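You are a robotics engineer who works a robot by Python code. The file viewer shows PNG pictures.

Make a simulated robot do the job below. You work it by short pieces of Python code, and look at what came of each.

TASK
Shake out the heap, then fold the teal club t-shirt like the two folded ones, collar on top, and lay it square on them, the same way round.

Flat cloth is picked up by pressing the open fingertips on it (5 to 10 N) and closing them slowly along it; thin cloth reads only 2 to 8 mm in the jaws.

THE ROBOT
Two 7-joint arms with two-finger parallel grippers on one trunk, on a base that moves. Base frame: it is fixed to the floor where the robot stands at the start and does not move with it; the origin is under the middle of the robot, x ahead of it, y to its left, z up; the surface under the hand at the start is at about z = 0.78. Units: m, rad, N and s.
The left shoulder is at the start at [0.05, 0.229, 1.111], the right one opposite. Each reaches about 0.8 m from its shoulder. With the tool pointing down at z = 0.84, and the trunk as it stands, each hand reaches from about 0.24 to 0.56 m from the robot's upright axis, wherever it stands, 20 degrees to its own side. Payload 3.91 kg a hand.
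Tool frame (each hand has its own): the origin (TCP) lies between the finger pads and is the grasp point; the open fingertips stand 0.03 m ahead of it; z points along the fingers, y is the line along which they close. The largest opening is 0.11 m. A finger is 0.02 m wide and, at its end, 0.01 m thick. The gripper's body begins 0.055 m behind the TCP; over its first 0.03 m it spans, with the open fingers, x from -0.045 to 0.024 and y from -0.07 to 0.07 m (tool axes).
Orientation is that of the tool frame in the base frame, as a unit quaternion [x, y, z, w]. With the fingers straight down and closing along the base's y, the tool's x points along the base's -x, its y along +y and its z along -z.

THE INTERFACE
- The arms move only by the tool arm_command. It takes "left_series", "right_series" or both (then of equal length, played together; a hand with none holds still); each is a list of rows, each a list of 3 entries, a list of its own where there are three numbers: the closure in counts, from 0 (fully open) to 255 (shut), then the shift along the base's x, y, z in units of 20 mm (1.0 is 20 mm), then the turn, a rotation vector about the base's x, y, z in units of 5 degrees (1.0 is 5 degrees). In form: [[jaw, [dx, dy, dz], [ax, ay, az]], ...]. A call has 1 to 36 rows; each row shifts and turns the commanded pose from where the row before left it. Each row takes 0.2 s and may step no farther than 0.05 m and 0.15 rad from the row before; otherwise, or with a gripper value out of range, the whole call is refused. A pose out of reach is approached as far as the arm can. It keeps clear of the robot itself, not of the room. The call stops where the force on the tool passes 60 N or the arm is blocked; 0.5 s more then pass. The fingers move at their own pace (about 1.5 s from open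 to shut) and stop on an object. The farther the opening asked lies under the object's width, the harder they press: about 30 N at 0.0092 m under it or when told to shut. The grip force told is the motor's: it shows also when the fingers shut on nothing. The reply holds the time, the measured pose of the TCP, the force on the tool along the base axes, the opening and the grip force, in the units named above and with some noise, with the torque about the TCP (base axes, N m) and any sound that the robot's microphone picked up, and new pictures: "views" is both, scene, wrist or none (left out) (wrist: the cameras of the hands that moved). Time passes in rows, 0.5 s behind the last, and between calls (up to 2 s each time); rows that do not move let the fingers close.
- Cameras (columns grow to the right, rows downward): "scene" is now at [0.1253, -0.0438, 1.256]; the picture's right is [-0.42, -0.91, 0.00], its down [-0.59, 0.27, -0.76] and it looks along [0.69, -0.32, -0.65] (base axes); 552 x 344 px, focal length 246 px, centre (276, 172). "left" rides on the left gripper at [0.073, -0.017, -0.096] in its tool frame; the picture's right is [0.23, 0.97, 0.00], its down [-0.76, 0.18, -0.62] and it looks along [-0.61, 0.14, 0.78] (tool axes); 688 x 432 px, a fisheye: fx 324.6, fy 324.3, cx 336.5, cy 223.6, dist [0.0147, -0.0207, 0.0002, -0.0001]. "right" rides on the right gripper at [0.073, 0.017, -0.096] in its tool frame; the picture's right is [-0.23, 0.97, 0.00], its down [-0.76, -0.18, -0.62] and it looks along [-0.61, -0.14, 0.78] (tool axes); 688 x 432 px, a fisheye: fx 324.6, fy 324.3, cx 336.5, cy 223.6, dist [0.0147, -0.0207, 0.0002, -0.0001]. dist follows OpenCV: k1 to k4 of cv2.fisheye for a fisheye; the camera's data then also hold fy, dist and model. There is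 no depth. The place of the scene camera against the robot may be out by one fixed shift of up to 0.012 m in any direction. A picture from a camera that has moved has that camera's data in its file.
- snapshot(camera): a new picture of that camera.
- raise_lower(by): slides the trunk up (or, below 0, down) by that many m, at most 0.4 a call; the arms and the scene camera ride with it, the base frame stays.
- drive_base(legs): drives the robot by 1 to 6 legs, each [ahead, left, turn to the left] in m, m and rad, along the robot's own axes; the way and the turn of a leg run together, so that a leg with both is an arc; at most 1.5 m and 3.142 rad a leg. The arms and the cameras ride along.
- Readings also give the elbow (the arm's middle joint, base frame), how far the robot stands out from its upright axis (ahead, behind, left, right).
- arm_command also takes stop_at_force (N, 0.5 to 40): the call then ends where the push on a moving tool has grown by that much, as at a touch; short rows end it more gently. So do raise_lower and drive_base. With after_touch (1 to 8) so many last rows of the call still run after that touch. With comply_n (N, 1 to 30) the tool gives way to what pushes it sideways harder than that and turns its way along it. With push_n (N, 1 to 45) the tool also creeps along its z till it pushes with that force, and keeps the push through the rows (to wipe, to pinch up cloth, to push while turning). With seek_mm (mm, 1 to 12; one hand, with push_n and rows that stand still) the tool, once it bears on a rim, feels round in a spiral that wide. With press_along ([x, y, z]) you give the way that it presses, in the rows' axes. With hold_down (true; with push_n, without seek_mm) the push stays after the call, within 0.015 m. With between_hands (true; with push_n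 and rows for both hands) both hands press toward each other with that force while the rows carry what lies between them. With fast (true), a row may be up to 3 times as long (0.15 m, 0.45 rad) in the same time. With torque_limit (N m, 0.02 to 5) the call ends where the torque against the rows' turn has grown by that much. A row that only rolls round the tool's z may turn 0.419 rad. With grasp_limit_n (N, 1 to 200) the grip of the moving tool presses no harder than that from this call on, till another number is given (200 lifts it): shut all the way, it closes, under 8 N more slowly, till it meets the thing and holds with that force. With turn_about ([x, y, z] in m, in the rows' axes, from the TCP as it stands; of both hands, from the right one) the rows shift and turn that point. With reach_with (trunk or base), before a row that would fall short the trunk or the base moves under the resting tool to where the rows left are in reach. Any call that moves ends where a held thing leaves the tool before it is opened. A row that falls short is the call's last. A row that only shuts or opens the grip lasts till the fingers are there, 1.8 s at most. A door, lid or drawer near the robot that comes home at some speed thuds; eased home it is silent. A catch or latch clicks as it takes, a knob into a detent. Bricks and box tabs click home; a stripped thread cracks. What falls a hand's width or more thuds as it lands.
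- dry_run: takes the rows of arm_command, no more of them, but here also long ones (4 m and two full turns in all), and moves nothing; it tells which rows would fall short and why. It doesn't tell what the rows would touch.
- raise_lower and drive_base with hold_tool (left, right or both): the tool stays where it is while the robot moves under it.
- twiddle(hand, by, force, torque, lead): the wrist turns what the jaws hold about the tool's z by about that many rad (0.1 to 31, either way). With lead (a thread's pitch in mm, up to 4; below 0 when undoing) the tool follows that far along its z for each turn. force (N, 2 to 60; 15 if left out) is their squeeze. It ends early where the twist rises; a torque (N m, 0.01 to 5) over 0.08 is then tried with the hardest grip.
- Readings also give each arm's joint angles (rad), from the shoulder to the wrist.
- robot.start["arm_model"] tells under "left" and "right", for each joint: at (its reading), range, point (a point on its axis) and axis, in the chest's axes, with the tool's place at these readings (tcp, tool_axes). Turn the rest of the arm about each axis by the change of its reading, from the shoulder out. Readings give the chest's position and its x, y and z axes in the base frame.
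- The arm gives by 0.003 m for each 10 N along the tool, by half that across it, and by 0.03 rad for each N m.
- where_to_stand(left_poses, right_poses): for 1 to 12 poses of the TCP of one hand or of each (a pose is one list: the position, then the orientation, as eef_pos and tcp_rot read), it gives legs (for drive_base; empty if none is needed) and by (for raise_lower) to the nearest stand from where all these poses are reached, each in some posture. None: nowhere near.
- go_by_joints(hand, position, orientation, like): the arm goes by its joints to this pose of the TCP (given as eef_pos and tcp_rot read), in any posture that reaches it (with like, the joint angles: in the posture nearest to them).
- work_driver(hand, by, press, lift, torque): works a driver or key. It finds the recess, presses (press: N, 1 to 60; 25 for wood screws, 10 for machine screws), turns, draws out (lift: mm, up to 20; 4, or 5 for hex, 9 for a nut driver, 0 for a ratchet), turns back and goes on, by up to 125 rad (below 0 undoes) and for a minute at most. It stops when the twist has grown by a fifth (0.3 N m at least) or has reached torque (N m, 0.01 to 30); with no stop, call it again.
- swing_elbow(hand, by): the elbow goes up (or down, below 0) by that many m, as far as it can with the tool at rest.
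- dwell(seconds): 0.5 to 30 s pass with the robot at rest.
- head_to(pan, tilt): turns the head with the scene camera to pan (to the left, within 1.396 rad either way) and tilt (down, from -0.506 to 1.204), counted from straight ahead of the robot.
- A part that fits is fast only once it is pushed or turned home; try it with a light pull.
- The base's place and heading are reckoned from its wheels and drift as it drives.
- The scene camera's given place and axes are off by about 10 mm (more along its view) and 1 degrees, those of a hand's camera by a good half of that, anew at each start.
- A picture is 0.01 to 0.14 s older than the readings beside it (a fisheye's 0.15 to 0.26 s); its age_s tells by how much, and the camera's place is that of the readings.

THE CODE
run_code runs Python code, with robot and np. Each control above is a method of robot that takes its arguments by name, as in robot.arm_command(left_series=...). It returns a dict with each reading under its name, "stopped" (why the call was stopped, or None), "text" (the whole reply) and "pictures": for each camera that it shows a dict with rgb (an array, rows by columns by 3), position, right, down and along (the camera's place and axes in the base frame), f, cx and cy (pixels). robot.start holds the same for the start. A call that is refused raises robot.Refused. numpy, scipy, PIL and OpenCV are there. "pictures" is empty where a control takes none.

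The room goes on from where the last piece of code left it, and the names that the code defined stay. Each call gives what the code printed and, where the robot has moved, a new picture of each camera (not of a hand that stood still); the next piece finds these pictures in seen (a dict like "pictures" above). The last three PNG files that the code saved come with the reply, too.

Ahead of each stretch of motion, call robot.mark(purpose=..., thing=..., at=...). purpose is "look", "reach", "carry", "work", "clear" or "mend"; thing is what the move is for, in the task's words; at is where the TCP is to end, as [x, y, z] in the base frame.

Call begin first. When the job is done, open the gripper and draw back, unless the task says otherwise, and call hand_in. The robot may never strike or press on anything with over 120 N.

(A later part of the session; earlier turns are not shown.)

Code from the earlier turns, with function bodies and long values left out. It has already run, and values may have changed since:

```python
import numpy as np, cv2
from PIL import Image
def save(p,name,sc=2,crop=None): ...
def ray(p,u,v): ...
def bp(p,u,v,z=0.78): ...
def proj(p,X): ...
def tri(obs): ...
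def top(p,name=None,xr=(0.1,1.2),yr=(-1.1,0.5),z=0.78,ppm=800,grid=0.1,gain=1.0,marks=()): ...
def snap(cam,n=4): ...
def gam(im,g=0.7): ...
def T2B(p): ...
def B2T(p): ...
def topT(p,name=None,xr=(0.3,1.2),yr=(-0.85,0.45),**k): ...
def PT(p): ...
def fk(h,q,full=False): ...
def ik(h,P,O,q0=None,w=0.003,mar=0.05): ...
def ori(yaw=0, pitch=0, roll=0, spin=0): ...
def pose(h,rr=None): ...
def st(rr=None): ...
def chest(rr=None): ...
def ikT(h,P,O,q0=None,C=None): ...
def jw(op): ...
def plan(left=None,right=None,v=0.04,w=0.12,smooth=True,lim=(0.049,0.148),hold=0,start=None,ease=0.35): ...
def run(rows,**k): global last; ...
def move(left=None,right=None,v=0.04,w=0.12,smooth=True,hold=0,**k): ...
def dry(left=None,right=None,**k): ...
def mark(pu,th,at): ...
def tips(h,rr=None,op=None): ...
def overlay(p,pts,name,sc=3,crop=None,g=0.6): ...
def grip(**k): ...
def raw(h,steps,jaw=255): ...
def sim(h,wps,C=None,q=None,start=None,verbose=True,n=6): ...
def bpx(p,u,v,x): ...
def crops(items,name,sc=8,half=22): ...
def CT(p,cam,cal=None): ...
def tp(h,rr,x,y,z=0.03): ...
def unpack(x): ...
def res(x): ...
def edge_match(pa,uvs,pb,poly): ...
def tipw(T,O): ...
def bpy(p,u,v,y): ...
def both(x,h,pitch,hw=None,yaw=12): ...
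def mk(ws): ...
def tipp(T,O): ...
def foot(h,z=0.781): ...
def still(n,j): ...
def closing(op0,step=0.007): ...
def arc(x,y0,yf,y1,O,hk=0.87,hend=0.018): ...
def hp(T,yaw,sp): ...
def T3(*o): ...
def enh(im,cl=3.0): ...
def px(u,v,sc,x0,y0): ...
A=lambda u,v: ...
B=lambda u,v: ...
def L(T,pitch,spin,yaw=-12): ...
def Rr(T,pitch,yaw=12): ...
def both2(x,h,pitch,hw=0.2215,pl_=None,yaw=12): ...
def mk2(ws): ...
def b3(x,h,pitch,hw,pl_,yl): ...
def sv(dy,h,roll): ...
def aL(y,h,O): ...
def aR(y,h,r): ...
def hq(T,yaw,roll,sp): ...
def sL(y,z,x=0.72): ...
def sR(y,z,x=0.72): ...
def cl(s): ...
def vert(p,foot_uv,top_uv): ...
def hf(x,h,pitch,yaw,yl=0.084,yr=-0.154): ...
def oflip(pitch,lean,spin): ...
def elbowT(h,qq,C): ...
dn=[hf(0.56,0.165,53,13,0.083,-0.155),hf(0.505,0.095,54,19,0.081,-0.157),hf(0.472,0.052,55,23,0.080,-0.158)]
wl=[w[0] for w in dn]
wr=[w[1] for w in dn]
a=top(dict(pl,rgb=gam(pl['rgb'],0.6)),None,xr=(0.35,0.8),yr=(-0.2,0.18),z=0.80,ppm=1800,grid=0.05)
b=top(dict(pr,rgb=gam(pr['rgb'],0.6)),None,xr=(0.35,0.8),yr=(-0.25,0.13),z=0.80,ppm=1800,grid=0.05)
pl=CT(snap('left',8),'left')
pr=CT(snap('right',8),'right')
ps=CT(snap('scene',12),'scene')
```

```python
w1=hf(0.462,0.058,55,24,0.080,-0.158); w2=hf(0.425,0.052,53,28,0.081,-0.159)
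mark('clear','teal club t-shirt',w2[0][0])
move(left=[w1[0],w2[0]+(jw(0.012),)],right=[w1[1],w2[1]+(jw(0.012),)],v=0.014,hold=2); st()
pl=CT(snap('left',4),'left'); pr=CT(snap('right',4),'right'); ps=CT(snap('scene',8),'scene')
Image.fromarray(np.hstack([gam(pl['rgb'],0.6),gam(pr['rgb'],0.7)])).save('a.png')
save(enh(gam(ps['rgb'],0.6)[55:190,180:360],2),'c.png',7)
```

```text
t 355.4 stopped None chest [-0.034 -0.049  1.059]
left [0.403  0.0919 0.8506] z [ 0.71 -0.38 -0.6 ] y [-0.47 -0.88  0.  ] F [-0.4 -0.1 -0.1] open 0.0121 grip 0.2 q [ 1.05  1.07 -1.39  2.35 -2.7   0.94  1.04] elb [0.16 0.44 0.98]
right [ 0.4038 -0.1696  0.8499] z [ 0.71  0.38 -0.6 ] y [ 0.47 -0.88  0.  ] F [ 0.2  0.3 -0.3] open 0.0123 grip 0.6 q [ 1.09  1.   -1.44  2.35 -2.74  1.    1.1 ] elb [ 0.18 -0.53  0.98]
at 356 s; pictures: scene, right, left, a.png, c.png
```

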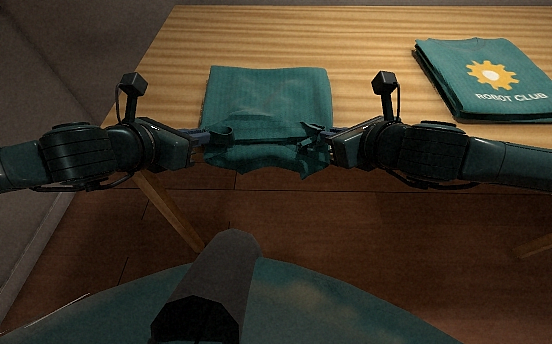

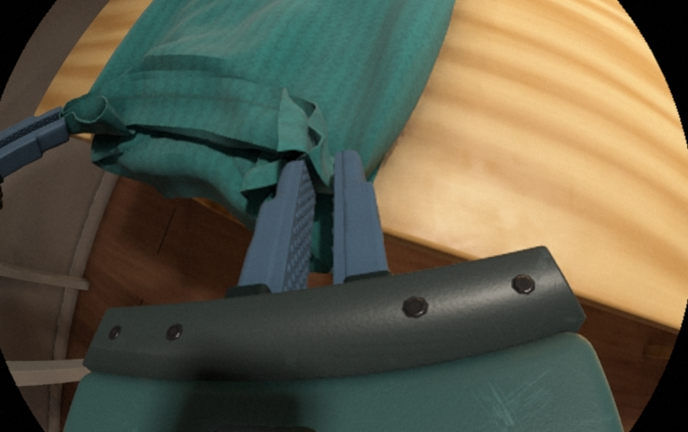

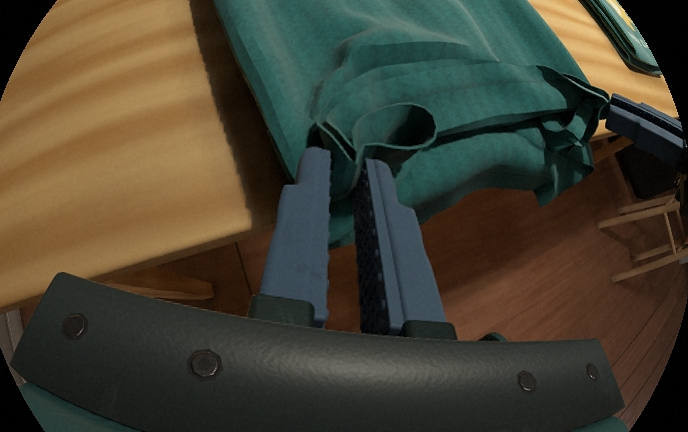

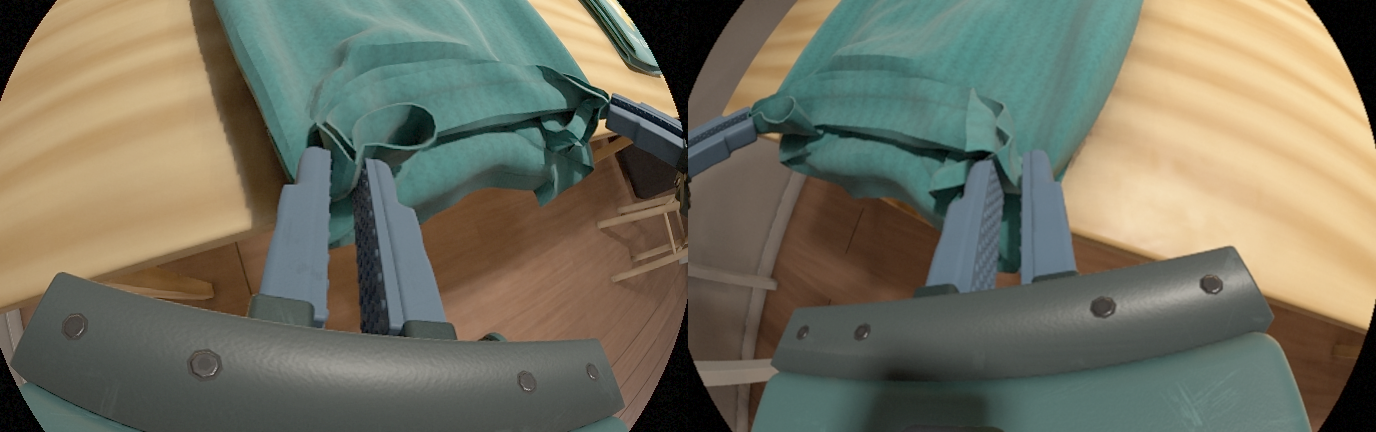

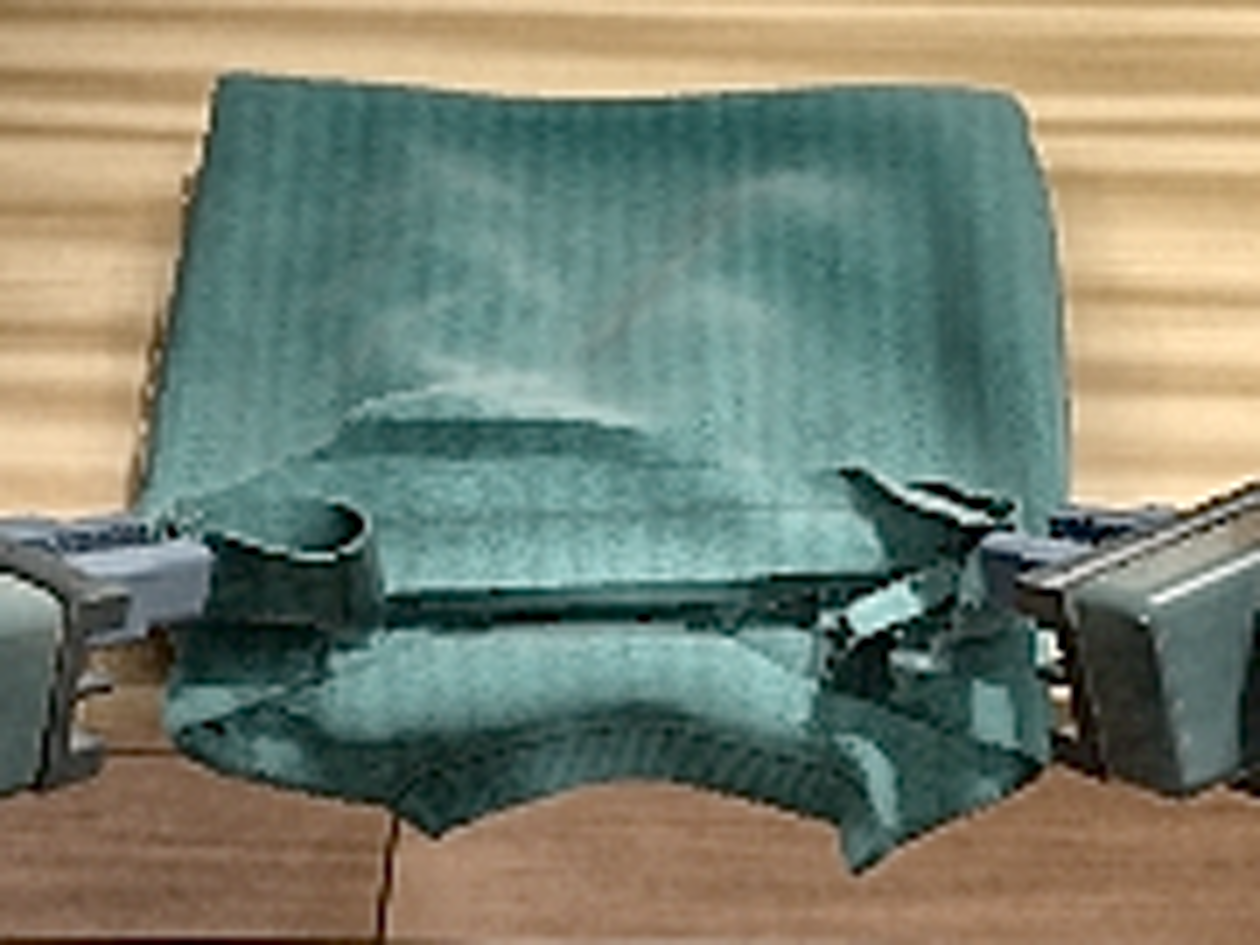

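```python
pl=CT(snap('left',8),'left'); pr=CT(snap('right',8),'right')
save(np.hstack([enh(gam(pl['rgb'],0.6)[60:260,270:450],2),enh(gam(pr['rgb'],0.7)[60:260,220:400],2)]),'a.png',4)
save(np.hstack([enh(gam(pr['rgb'],0.7)[70:190,30:150],2),enh(gam(pl['rgb'],0.6)[50:170,520:640],2)]),'b.png',6)
```

```text
at 356 s; pictures: a.png, b.png
```

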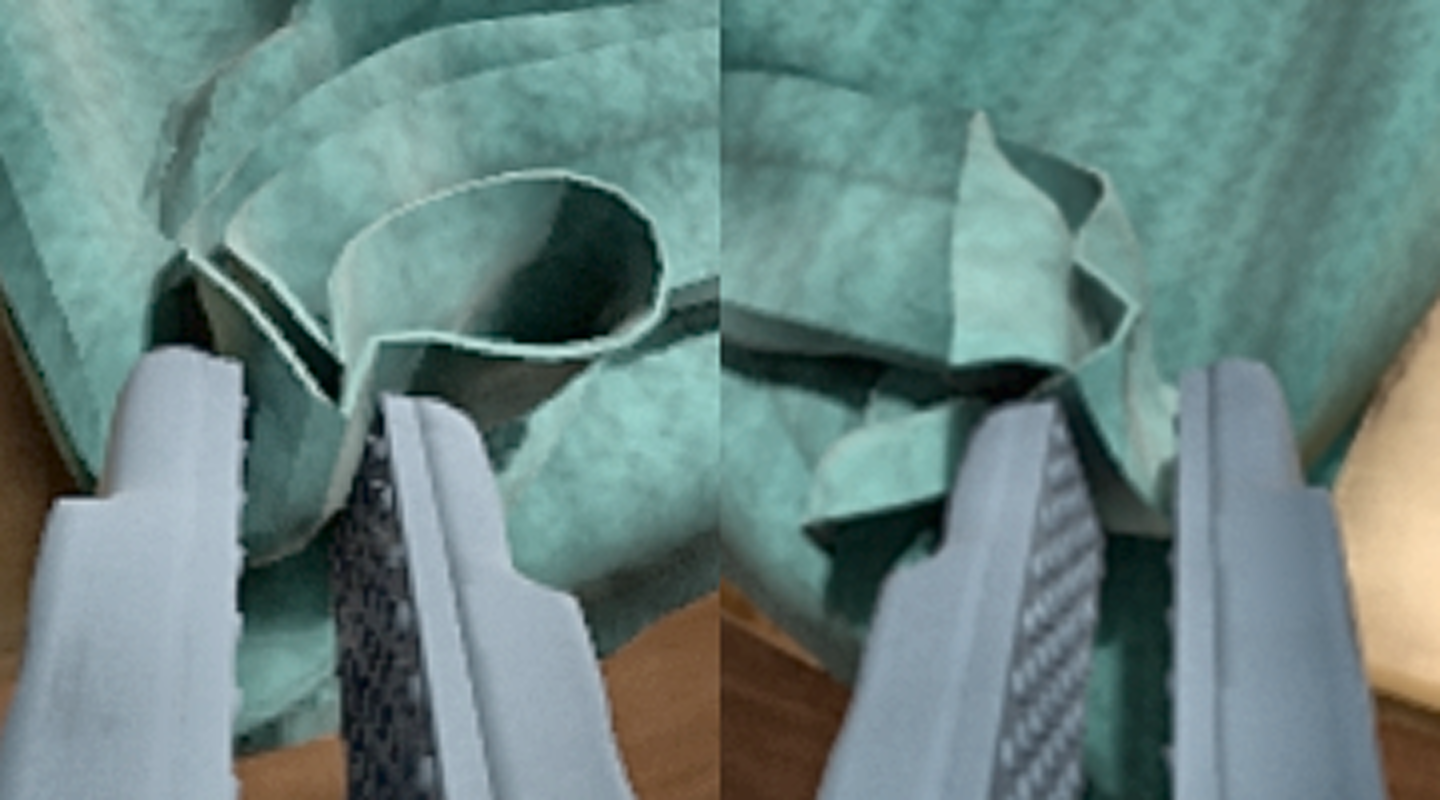

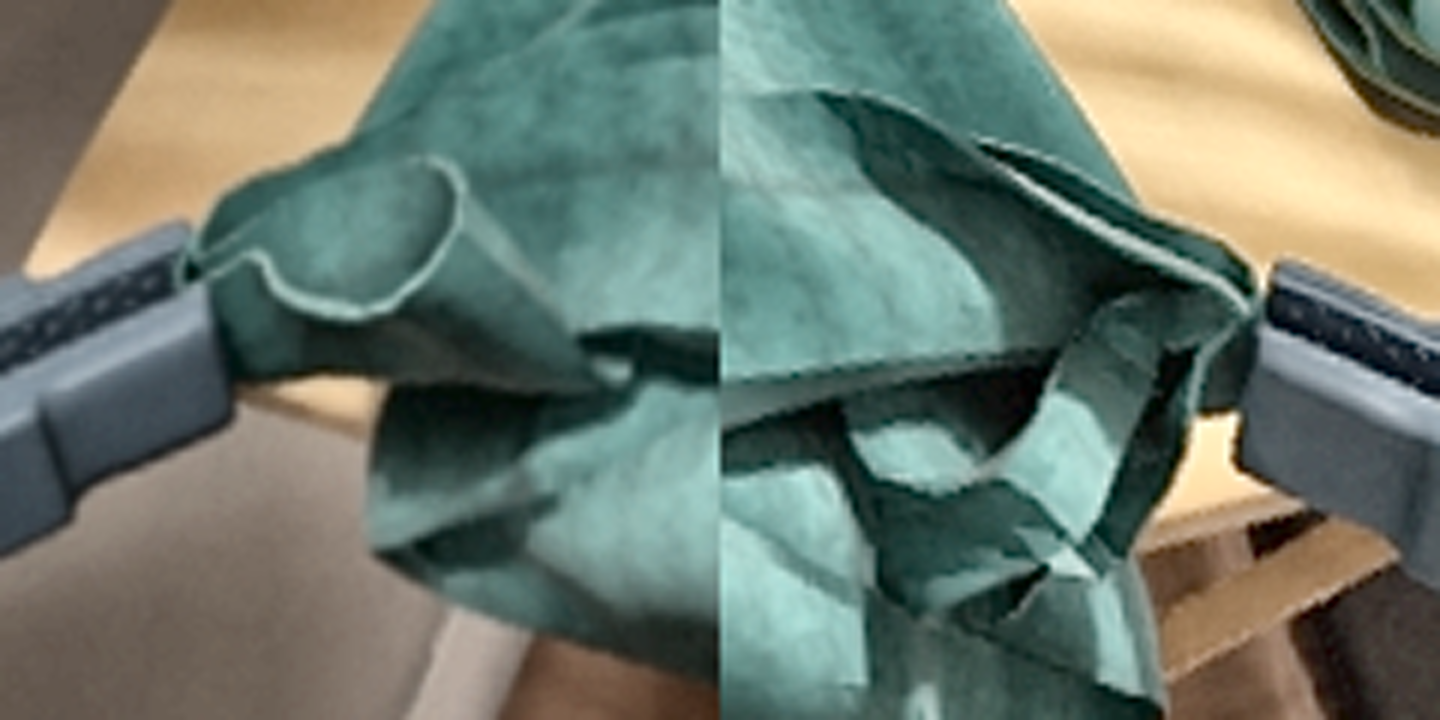

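```python
w1=hf(0.439,0.048,53,28,0.075,-0.153)
mark('mend','hem of the teal club t-shirt',hf(0.39,0.035,53,30,0.082,-0.16)[0][0])
move(left=[(None,None,jw(0.022)),w1[0]],right=[(None,None,jw(0.022)),w1[1]],v=0.008)
grip(left=255,right=255); st()
pl=CT(snap('left',3),'left'); pr=CT(snap('right',3),'right')
Image.fromarray(np.hstack([gam(pl['rgb'],0.6),gam(pr['rgb'],0.7)])).save('a.png')
```

```text
t 362.2 stopped None chest [-0.034 -0.049  1.058]
left [0.4183 0.0862 0.8454] z [ 0.71 -0.38 -0.6 ] y [-0.47 -0.88  0.  ] F [-0.9 -0.  -0.2] open 0.004 grip 7.9 q [ 1.06  1.02 -1.39  2.29 -2.69  0.93  1.02] elb [0.17 0.44 0.97]
right [ 0.4186 -0.1642  0.8459] z [ 0.7   0.37 -0.61] y [ 0.47 -0.88  0.01] F [-0.   0.1  0. ] open 0.0029 grip 30.2 q [ 1.13  0.96 -1.47  2.29 -2.72  0.99  1.09] elb [ 0.19 -0.52  0.98]
at 362 s; pictures: scene, right, left, a.png
```

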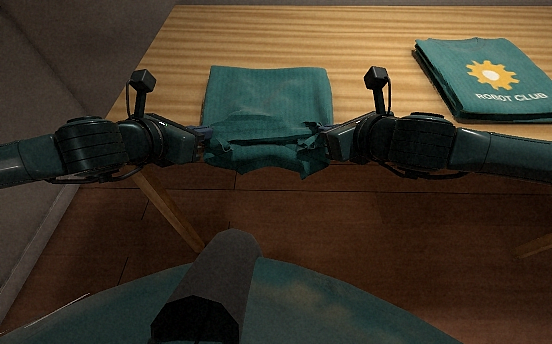

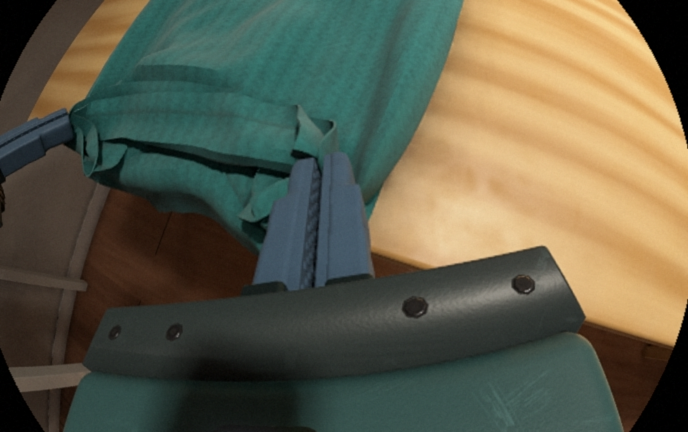

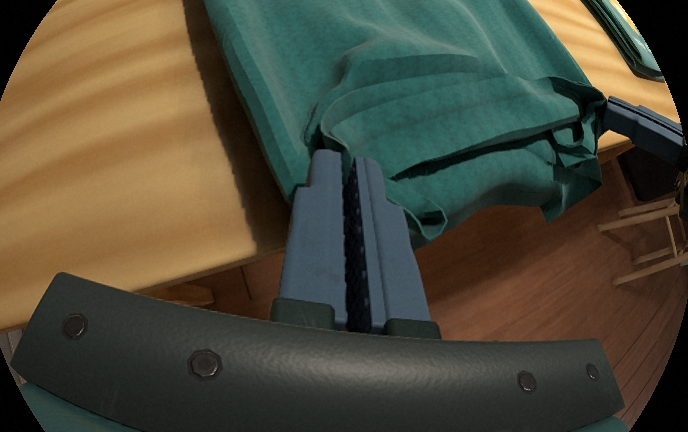

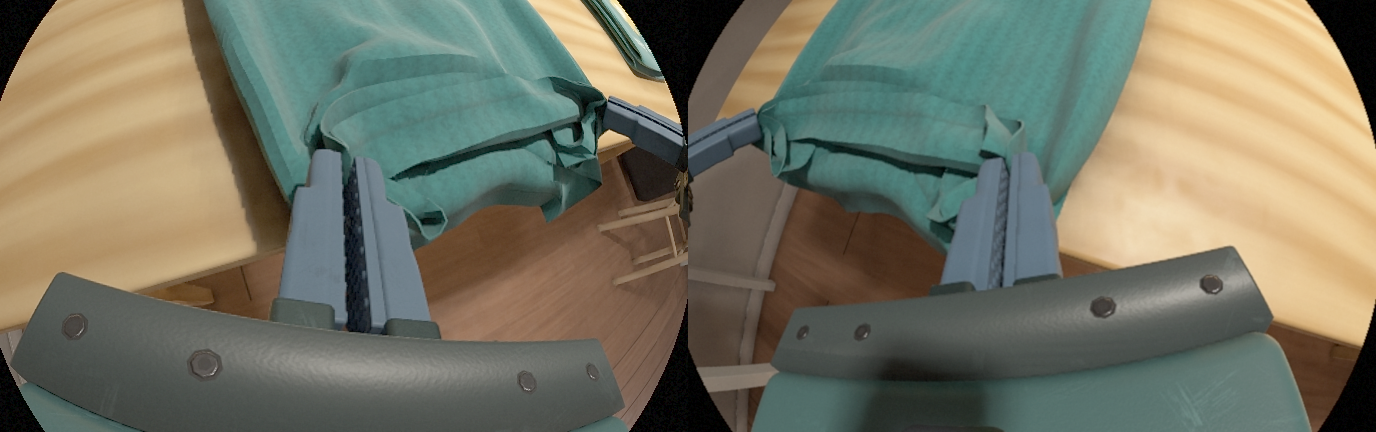

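```python
w1=hf(0.42,0.056,53,29,0.083,-0.160); w2=hf(0.402,0.040,52,31,0.088,-0.165)
move(left=[w1[0],w2[0]],right=[w1[1],w2[1]],v=0.012,hold=2); st()
pl=CT(snap('left',3),'left'); pr=CT(snap('right',3),'right'); ps=CT(snap('scene',8),'scene')
Image.fromarray(np.hstack([gam(pl['rgb'],0.6),gam(pr['rgb'],0.7)])).save('a.png')
save(enh(gam(ps['rgb'],0.6)[55:190,180:360],2),'c.png',7)
```

```text
t 363.5 stopped None chest [-0.034 -0.049  1.059]
left [0.3814 0.1005 0.8387] z [ 0.67 -0.41 -0.62] y [-0.52 -0.86 -0.  ] F [-0.4 -0.5 -0.1] open 0.004 grip 8.5 q [ 1.04  1.14 -1.43  2.4  -2.7   0.87  1.  ] elb [0.14 0.45 0.99]
right [ 0.3809 -0.1767  0.8388] z [ 0.68  0.41 -0.61] y [ 0.52 -0.86 -0.  ] F [ 0.1  0.3 -0.1] open 0.0029 grip 29.8 q [ 1.08  1.08 -1.48  2.4  -2.75  0.93  1.08] elb [ 0.16 -0.54  0.98]
at 364 s; pictures: scene, right, left, a.png, c.png
```

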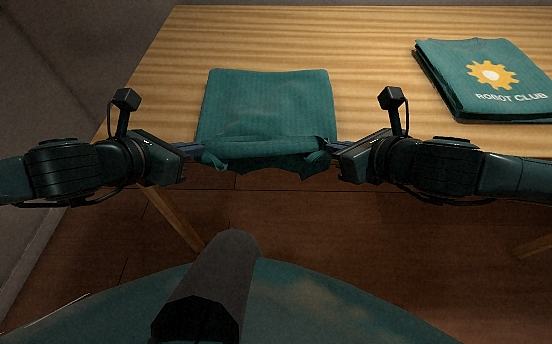

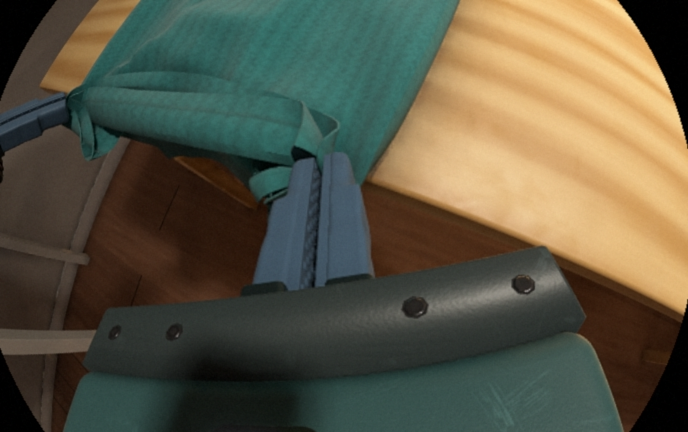

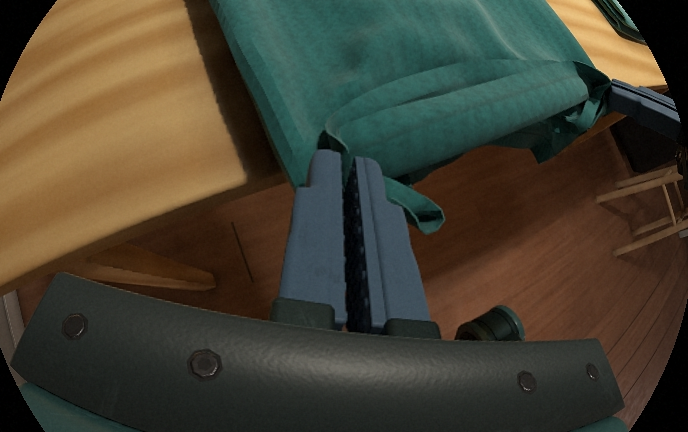

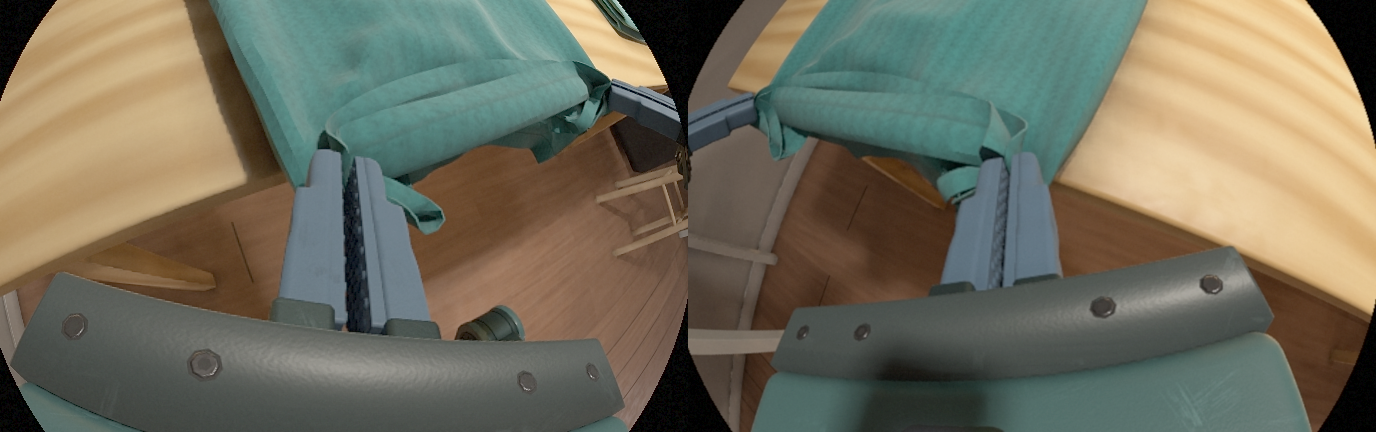

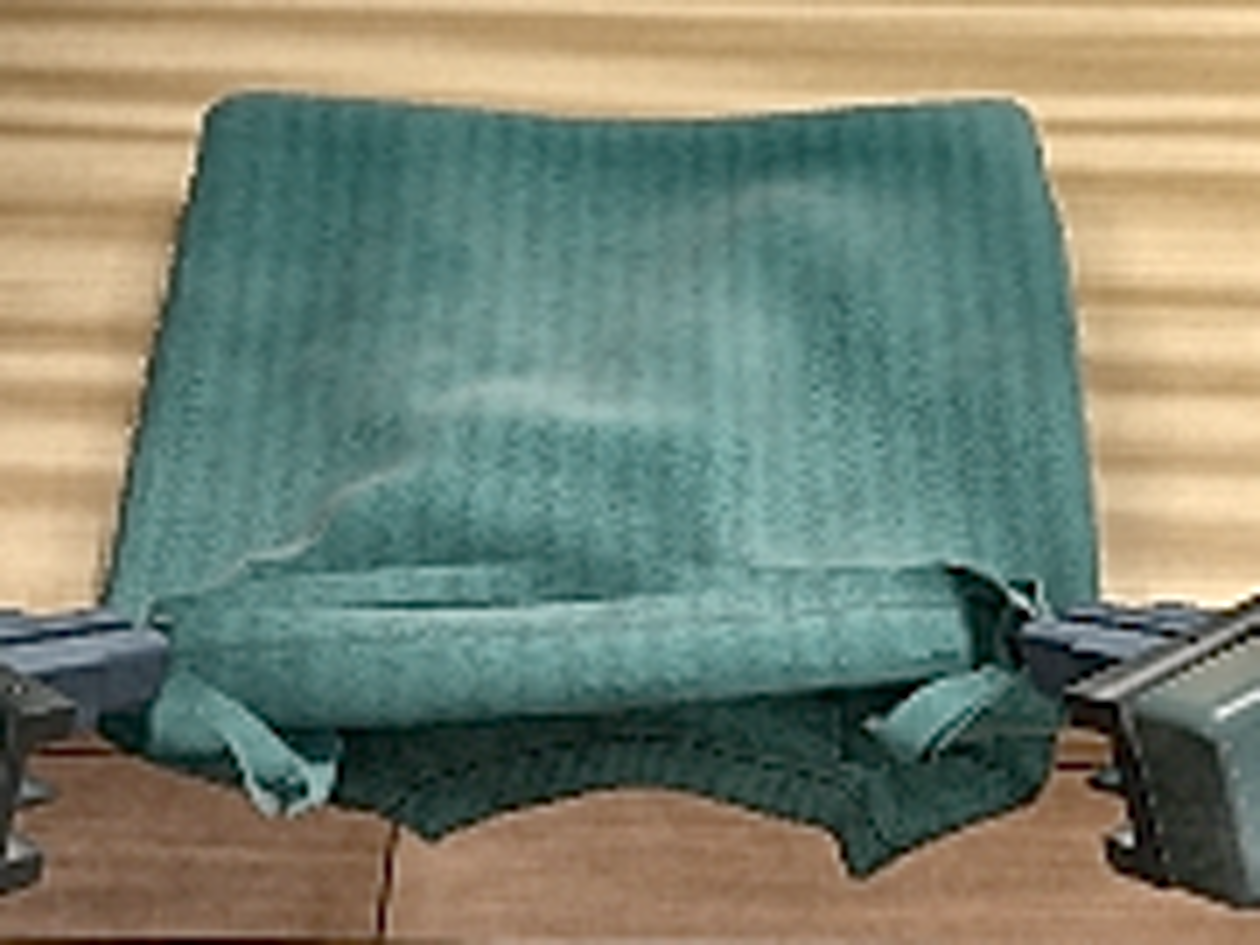

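```python
w1=hf(0.42,0.07,55,31,0.092,-0.169); w2=hf(0.44,0.10,60,30,0.095,-0.172)
move(left=[w1[0],w2[0]],right=[w1[1],w2[1]],v=0.016,hold=2); st()
pl=CT(snap('left',3),'left'); pr=CT(snap('right',3),'right'); ps=CT(snap('scene',8),'scene')
Image.fromarray(np.hstack([gam(pl['rgb'],0.6),gam(pr['rgb'],0.7)])).save('a.png')
save(enh(gam(ps['rgb'],0.6)[55:190,180:360],2),'c.png',7)
```

```text
t 365.4 stopped None chest [-0.034 -0.049  1.058]
left [0.4183 0.1076 0.8953] z [ 0.75 -0.43 -0.5 ] y [-0.5  -0.87  0.  ] F [-0.9 -0.6 -0.2] open 0.004 grip 8.0 q [ 1.1   1.17 -1.33  2.36 -2.64  0.8   0.99] elb [0.14 0.46 1.  ]
right [ 0.4187 -0.1853  0.8949] z [ 0.75  0.44 -0.5 ] y [ 0.5  -0.86 -0.  ] F [ 0.   0.7 -0.5] open 0.0029 grip 29.9 q [ 1.17  1.11 -1.41  2.37 -2.7   0.85  1.07] elb [ 0.16 -0.55  1.  ]
at 366 s; pictures: scene, right, left, a.png, c.png
```

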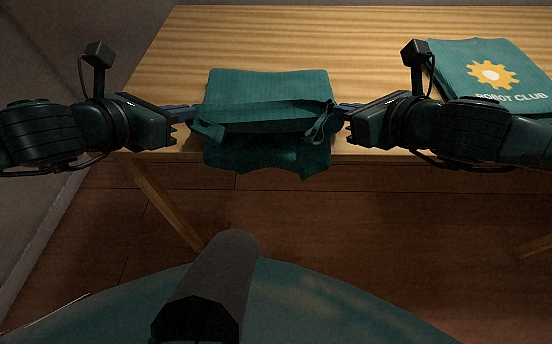

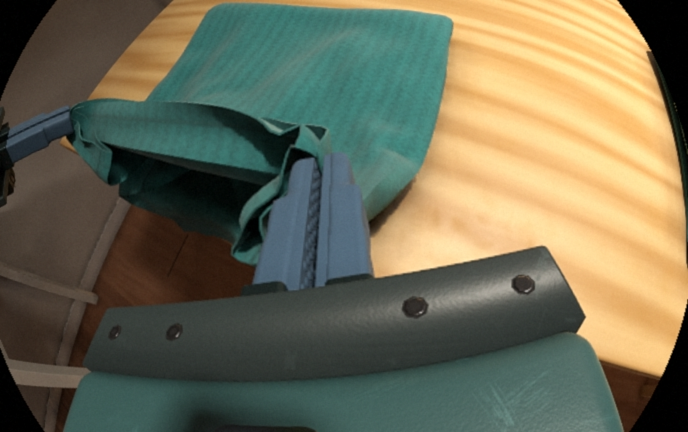

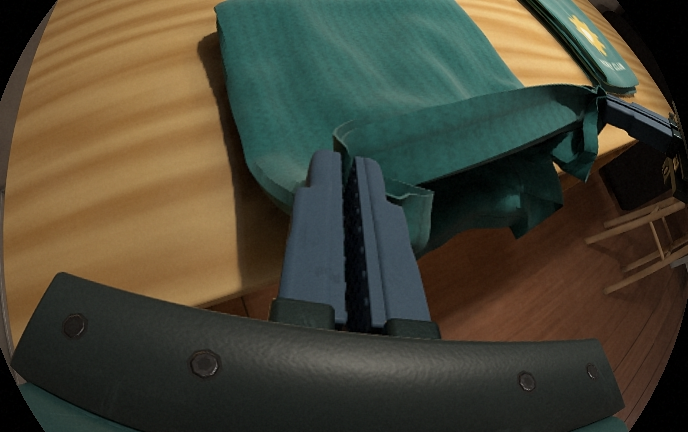

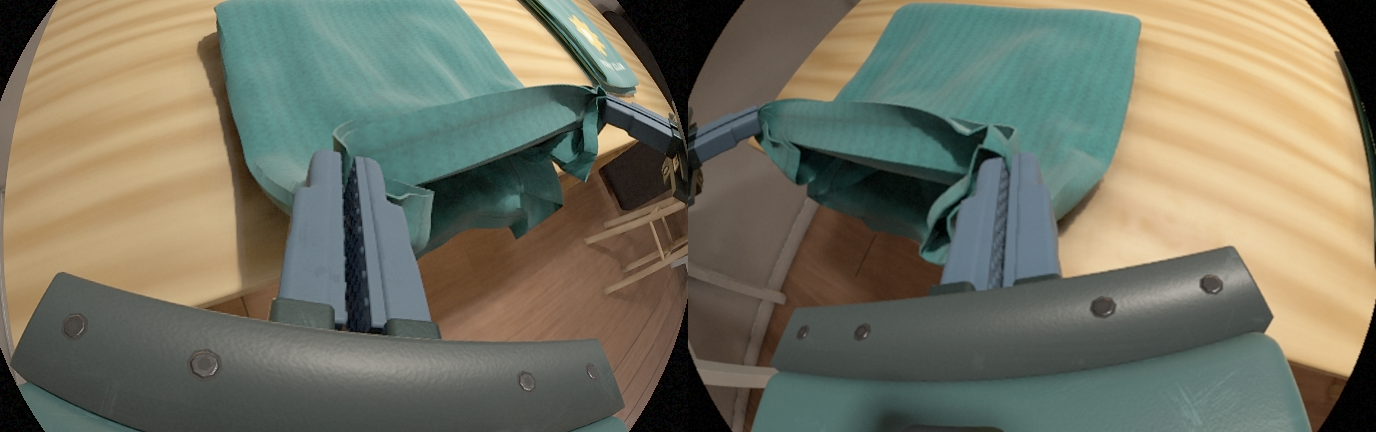

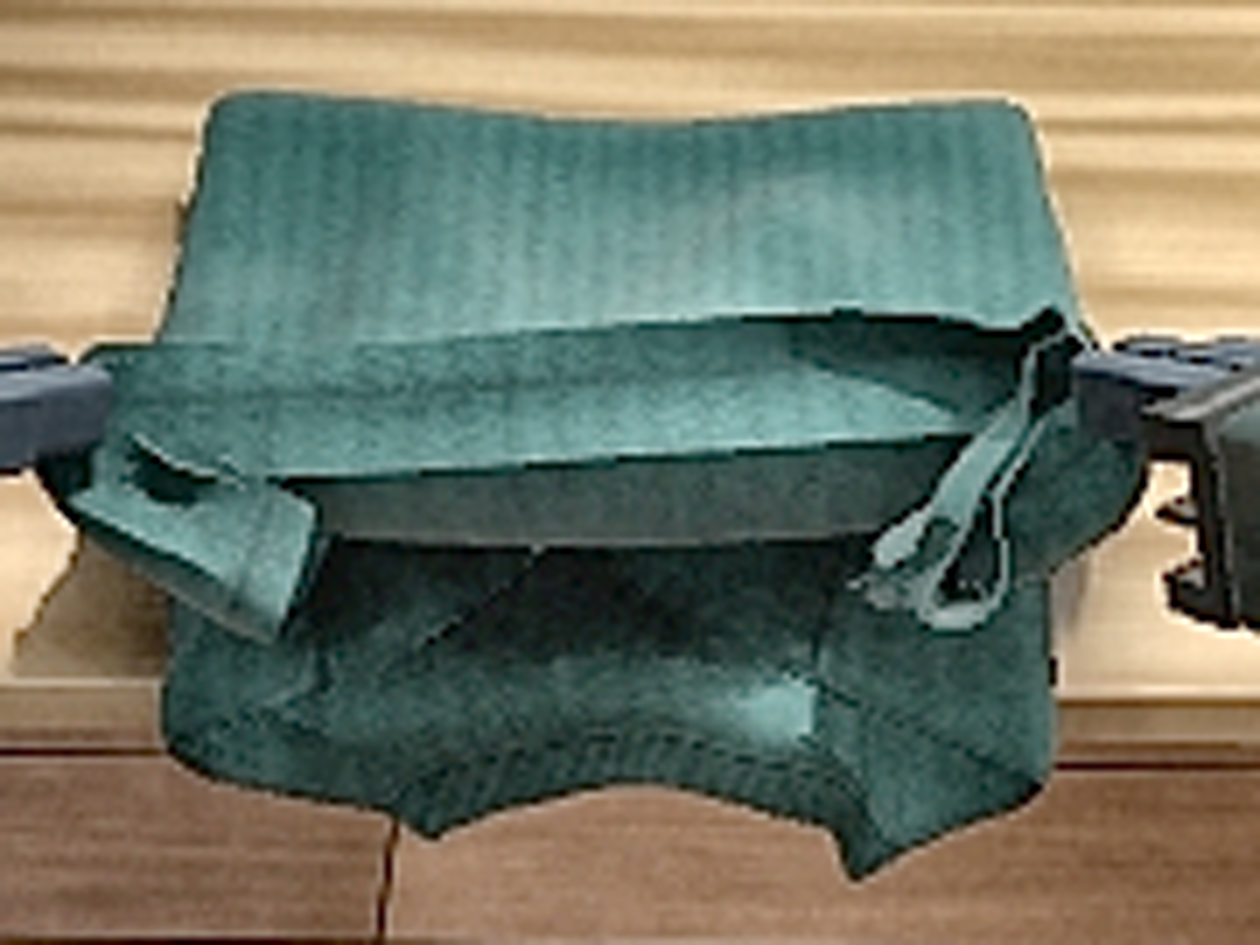

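```python
ws=[hf(0.432,0.06,55,31,0.097,-0.174),hf(0.415,0.032,51,32,0.097,-0.174),hf(0.393,0.017,48,34,0.095,-0.172)]
wl=[w[0] for w in ws]; wr=[w[1] for w in ws]
sim('left',wl); sim('right',wr); dry(wl,wr,v=0.016)
mark('work','teal club t-shirt (fold in half)',wl[-1][0])
move(left=wl,right=wr,v=0.016,hold=2); st()
pl=CT(snap('left',3),'left'); pr=CT(snap('right',3),'right'); ps=CT(snap('scene',8),'scene')
Image.fromarray(np.hstack([gam(pl['rgb'],0.6),gam(pr['rgb'],0.7)])).save('a.png')
save(enh(gam(ps['rgb'],0.6)[55:190,180:360],2),'c.png',7)
```

```text
left [0.41 0.11 0.86] [ 1.07  1.15 -1.38  2.33 -2.64  0.79  0.95] err 0.0 0.0
left [0.4  0.11 0.83] [ 1.04  1.15 -1.42  2.33 -2.64  0.81  0.93] err 0.0 0.0
left [0.37 0.11 0.82] [ 1.03  1.16 -1.45  2.37 -2.62  0.82  0.9 ] err 0.0 0.0
right [ 0.41 -0.19  0.86] [ 1.13  1.1  -1.46  2.34 -2.69  0.85  1.04] err 0.0 0.0
right [ 0.4  -0.19  0.83] [ 1.11  1.09 -1.5   2.34 -2.69  0.86  1.02] err 0.0 0.0
right [ 0.37 -0.18  0.82] [ 1.09  1.1  -1.53  2.37 -2.68  0.88  0.99] err 0.0 0.0
6 rows
every row is in reach
t 367.4 stopped None chest [-0.034 -0.049  1.059]
left [0.3736 0.1076 0.8169] z [ 0.62 -0.42 -0.67] y [-0.56 -0.83  0.  ] F [-0.5 -0.8  0.3] open 0.004 grip 7.9 q [ 1.02  1.17 -1.46  2.37 -2.64  0.82  0.91] elb [0.13 0.46 0.99]
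right [ 0.374  -0.1844  0.8167] z [ 0.62  0.42 -0.67] y [ 0.56 -0.83 -0.  ] F [0.1 0.7 0. ] open 0.0029 grip 30.3 q [ 1.08  1.1  -1.53  2.37 -2.69  0.87  0.99] elb [ 0.16 -0.54  0.99]
at 368 s; pictures: scene, right, left, a.png, c.png
```

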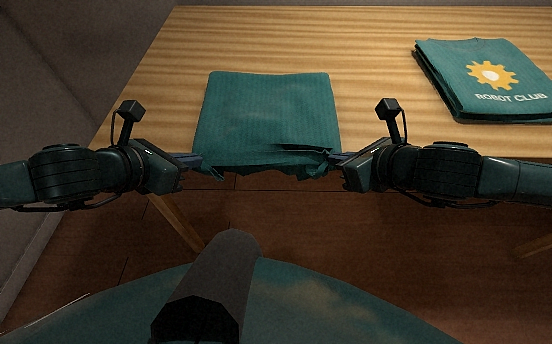

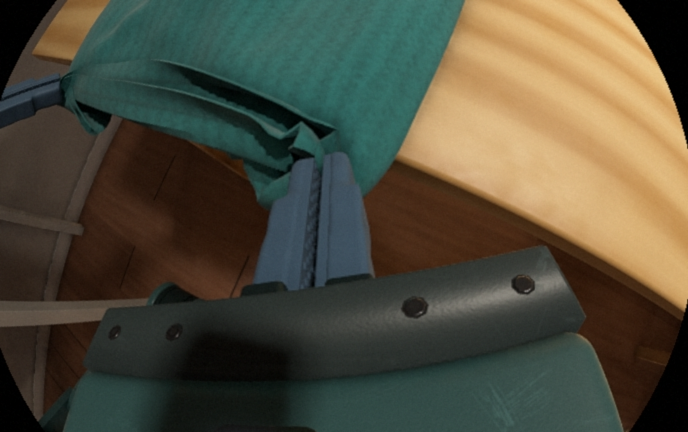

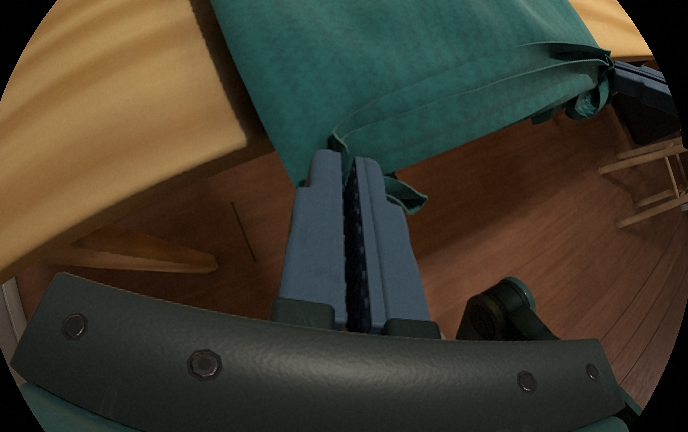

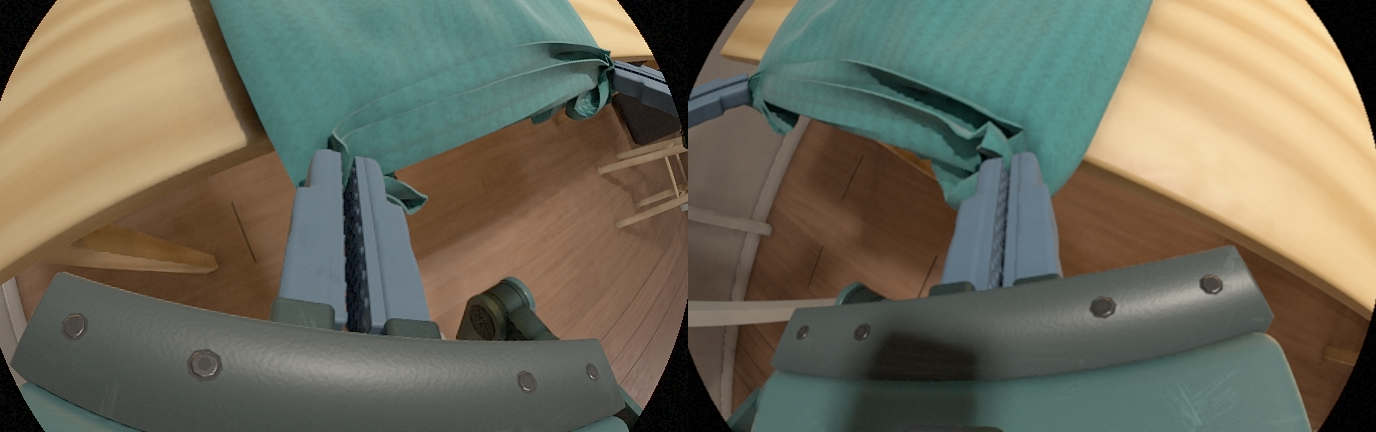

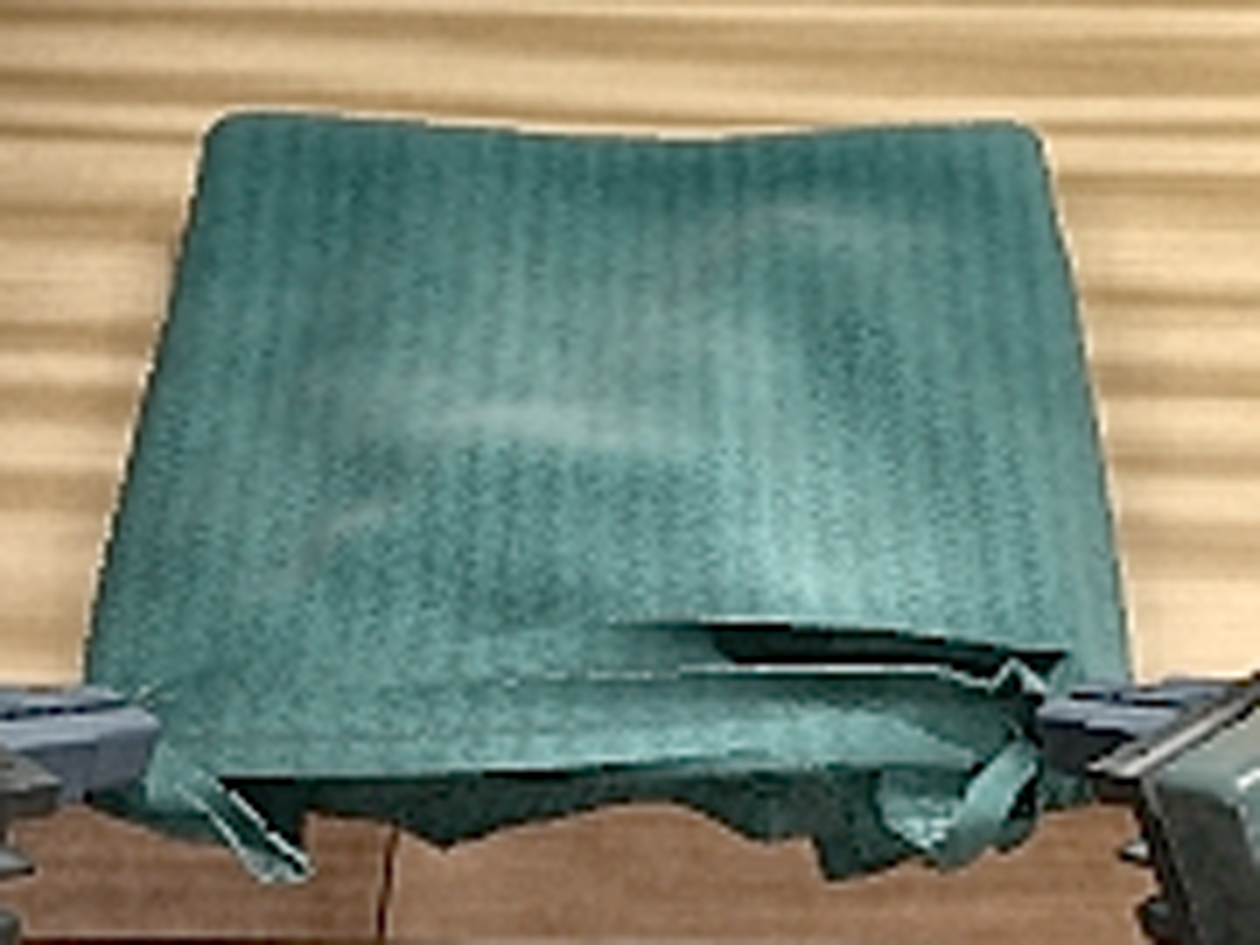

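```python
Y=(0.086,-0.161)
ws=[hf(0.45,0.09,54,29,*Y),hf(0.53,0.195,57,22,*Y),hf(0.62,0.27,60,15,*Y),hf(0.70,0.28,60,12,*Y),hf(0.77,0.25,60,10,*Y)]
wl=[w[0] for w in ws]; wr=[w[1] for w in ws]
dry(wl,wr,v=0.035)
mark('mend','teal club t-shirt (fold in half)',wl[-1][0])
move(left=wl,right=wr,v=0.035); st()
ps=CT(snap('scene',6),'scene'); save(gam(ps['rgb'],0.6),'c.png',5,(150,0,400,200))
```

```text
15 rows
every row is in reach
t 371.2 stopped None chest [-0.034 -0.049  1.06 ]
left [0.7444 0.0898 1.0453] z [ 0.85 -0.15 -0.5 ] y [-0.18 -0.98  0.  ] F [-1.2 -0.3 -0.5] open 0.0037 grip 7.8 q [ 1.6   0.27 -1.27  0.81 -2.17  0.83  0.45] elb [0.32 0.25 1.07]
right [ 0.7448 -0.1656  1.0457] z [ 0.85  0.15 -0.5 ] y [ 0.17 -0.98  0.  ] F [-0.3  0.3 -0.2] open 0.0026 grip 29.9 q [ 1.61  0.24 -1.3   0.8  -2.18  0.83  0.5 ] elb [ 0.32 -0.33  1.08]
at 372 s; pictures: scene, right, left, c.png
```

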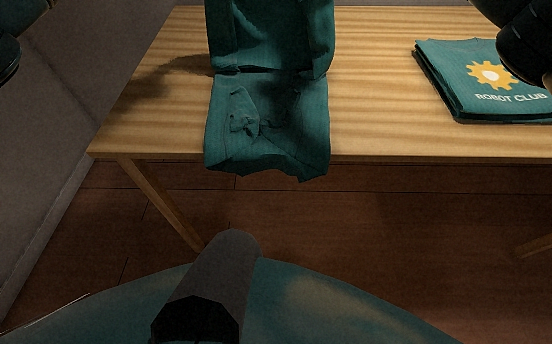

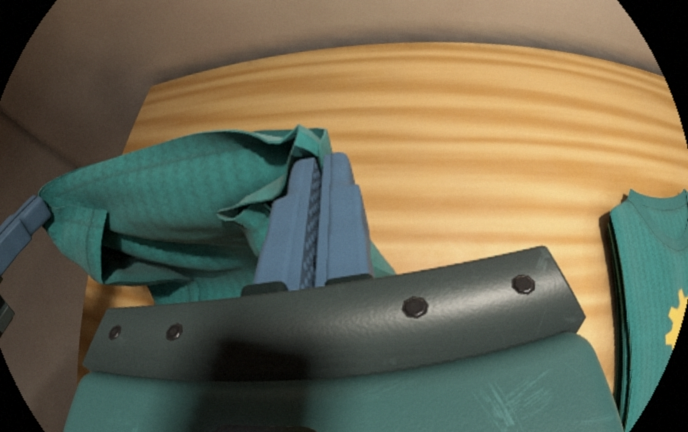

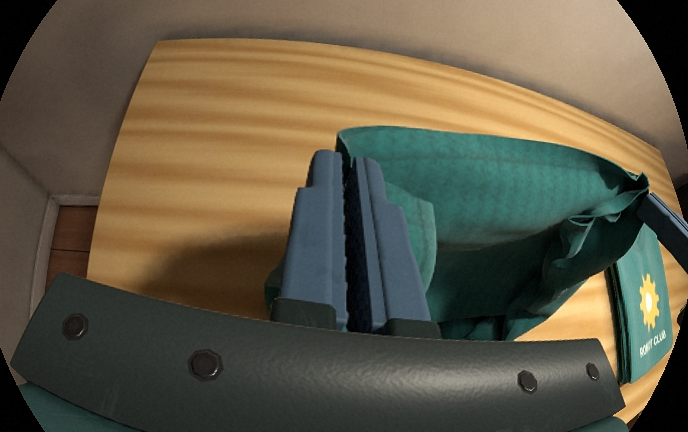

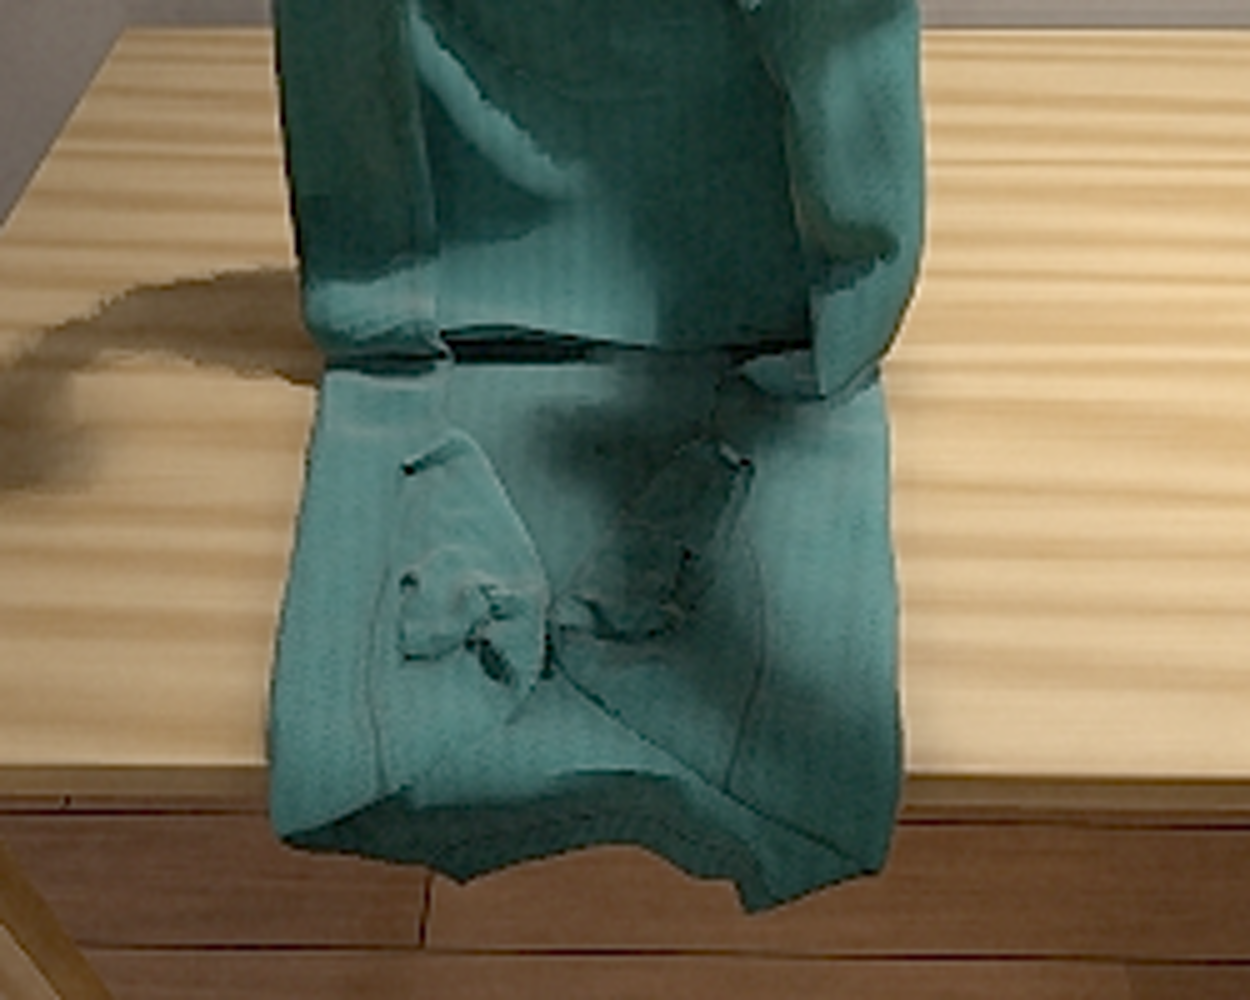

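```python
import inspect
st()
```

```text
t 371.2 stopped None chest [-0.034 -0.049  1.06 ]
left [0.7444 0.0898 1.0453] z [ 0.85 -0.15 -0.5 ] y [-0.18 -0.98  0.  ] F [-1.2 -0.3 -0.5] open 0.0037 grip 7.8 q [ 1.6   0.27 -1.27  0.81 -2.17  0.83  0.45] elb [0.32 0.25 1.07]
right [ 0.7448 -0.1656  1.0457] z [ 0.85  0.15 -0.5 ] y [ 0.17 -0.98  0.  ] F [-0.3  0.3 -0.2] open 0.0026 grip 29.9 q [ 1.61  0.24 -1.3   0.8  -2.18  0.83  0.5 ] elb [ 0.32 -0.33  1.08]
at 372 s; pictures: none, as the robot has not moved
```

```python
S=snap('scene',6); L=snap('left',3); Rr=snap('right',3)
save(gam(S['rgb'],0.7),'s.png',2)
save(np.concatenate([gam(L['rgb'],0.7),gam(Rr['rgb'],0.7)],0),'w.png',1.5)
top(CT(S,'scene'),'t.png',xr=(0.3,1.0),yr=(-0.85,0.3),z=0.80,ppm=1000,grid=0.05,gain=1.3);
```

```text
at 372 s; pictures: s.png, w.png, t.png
```

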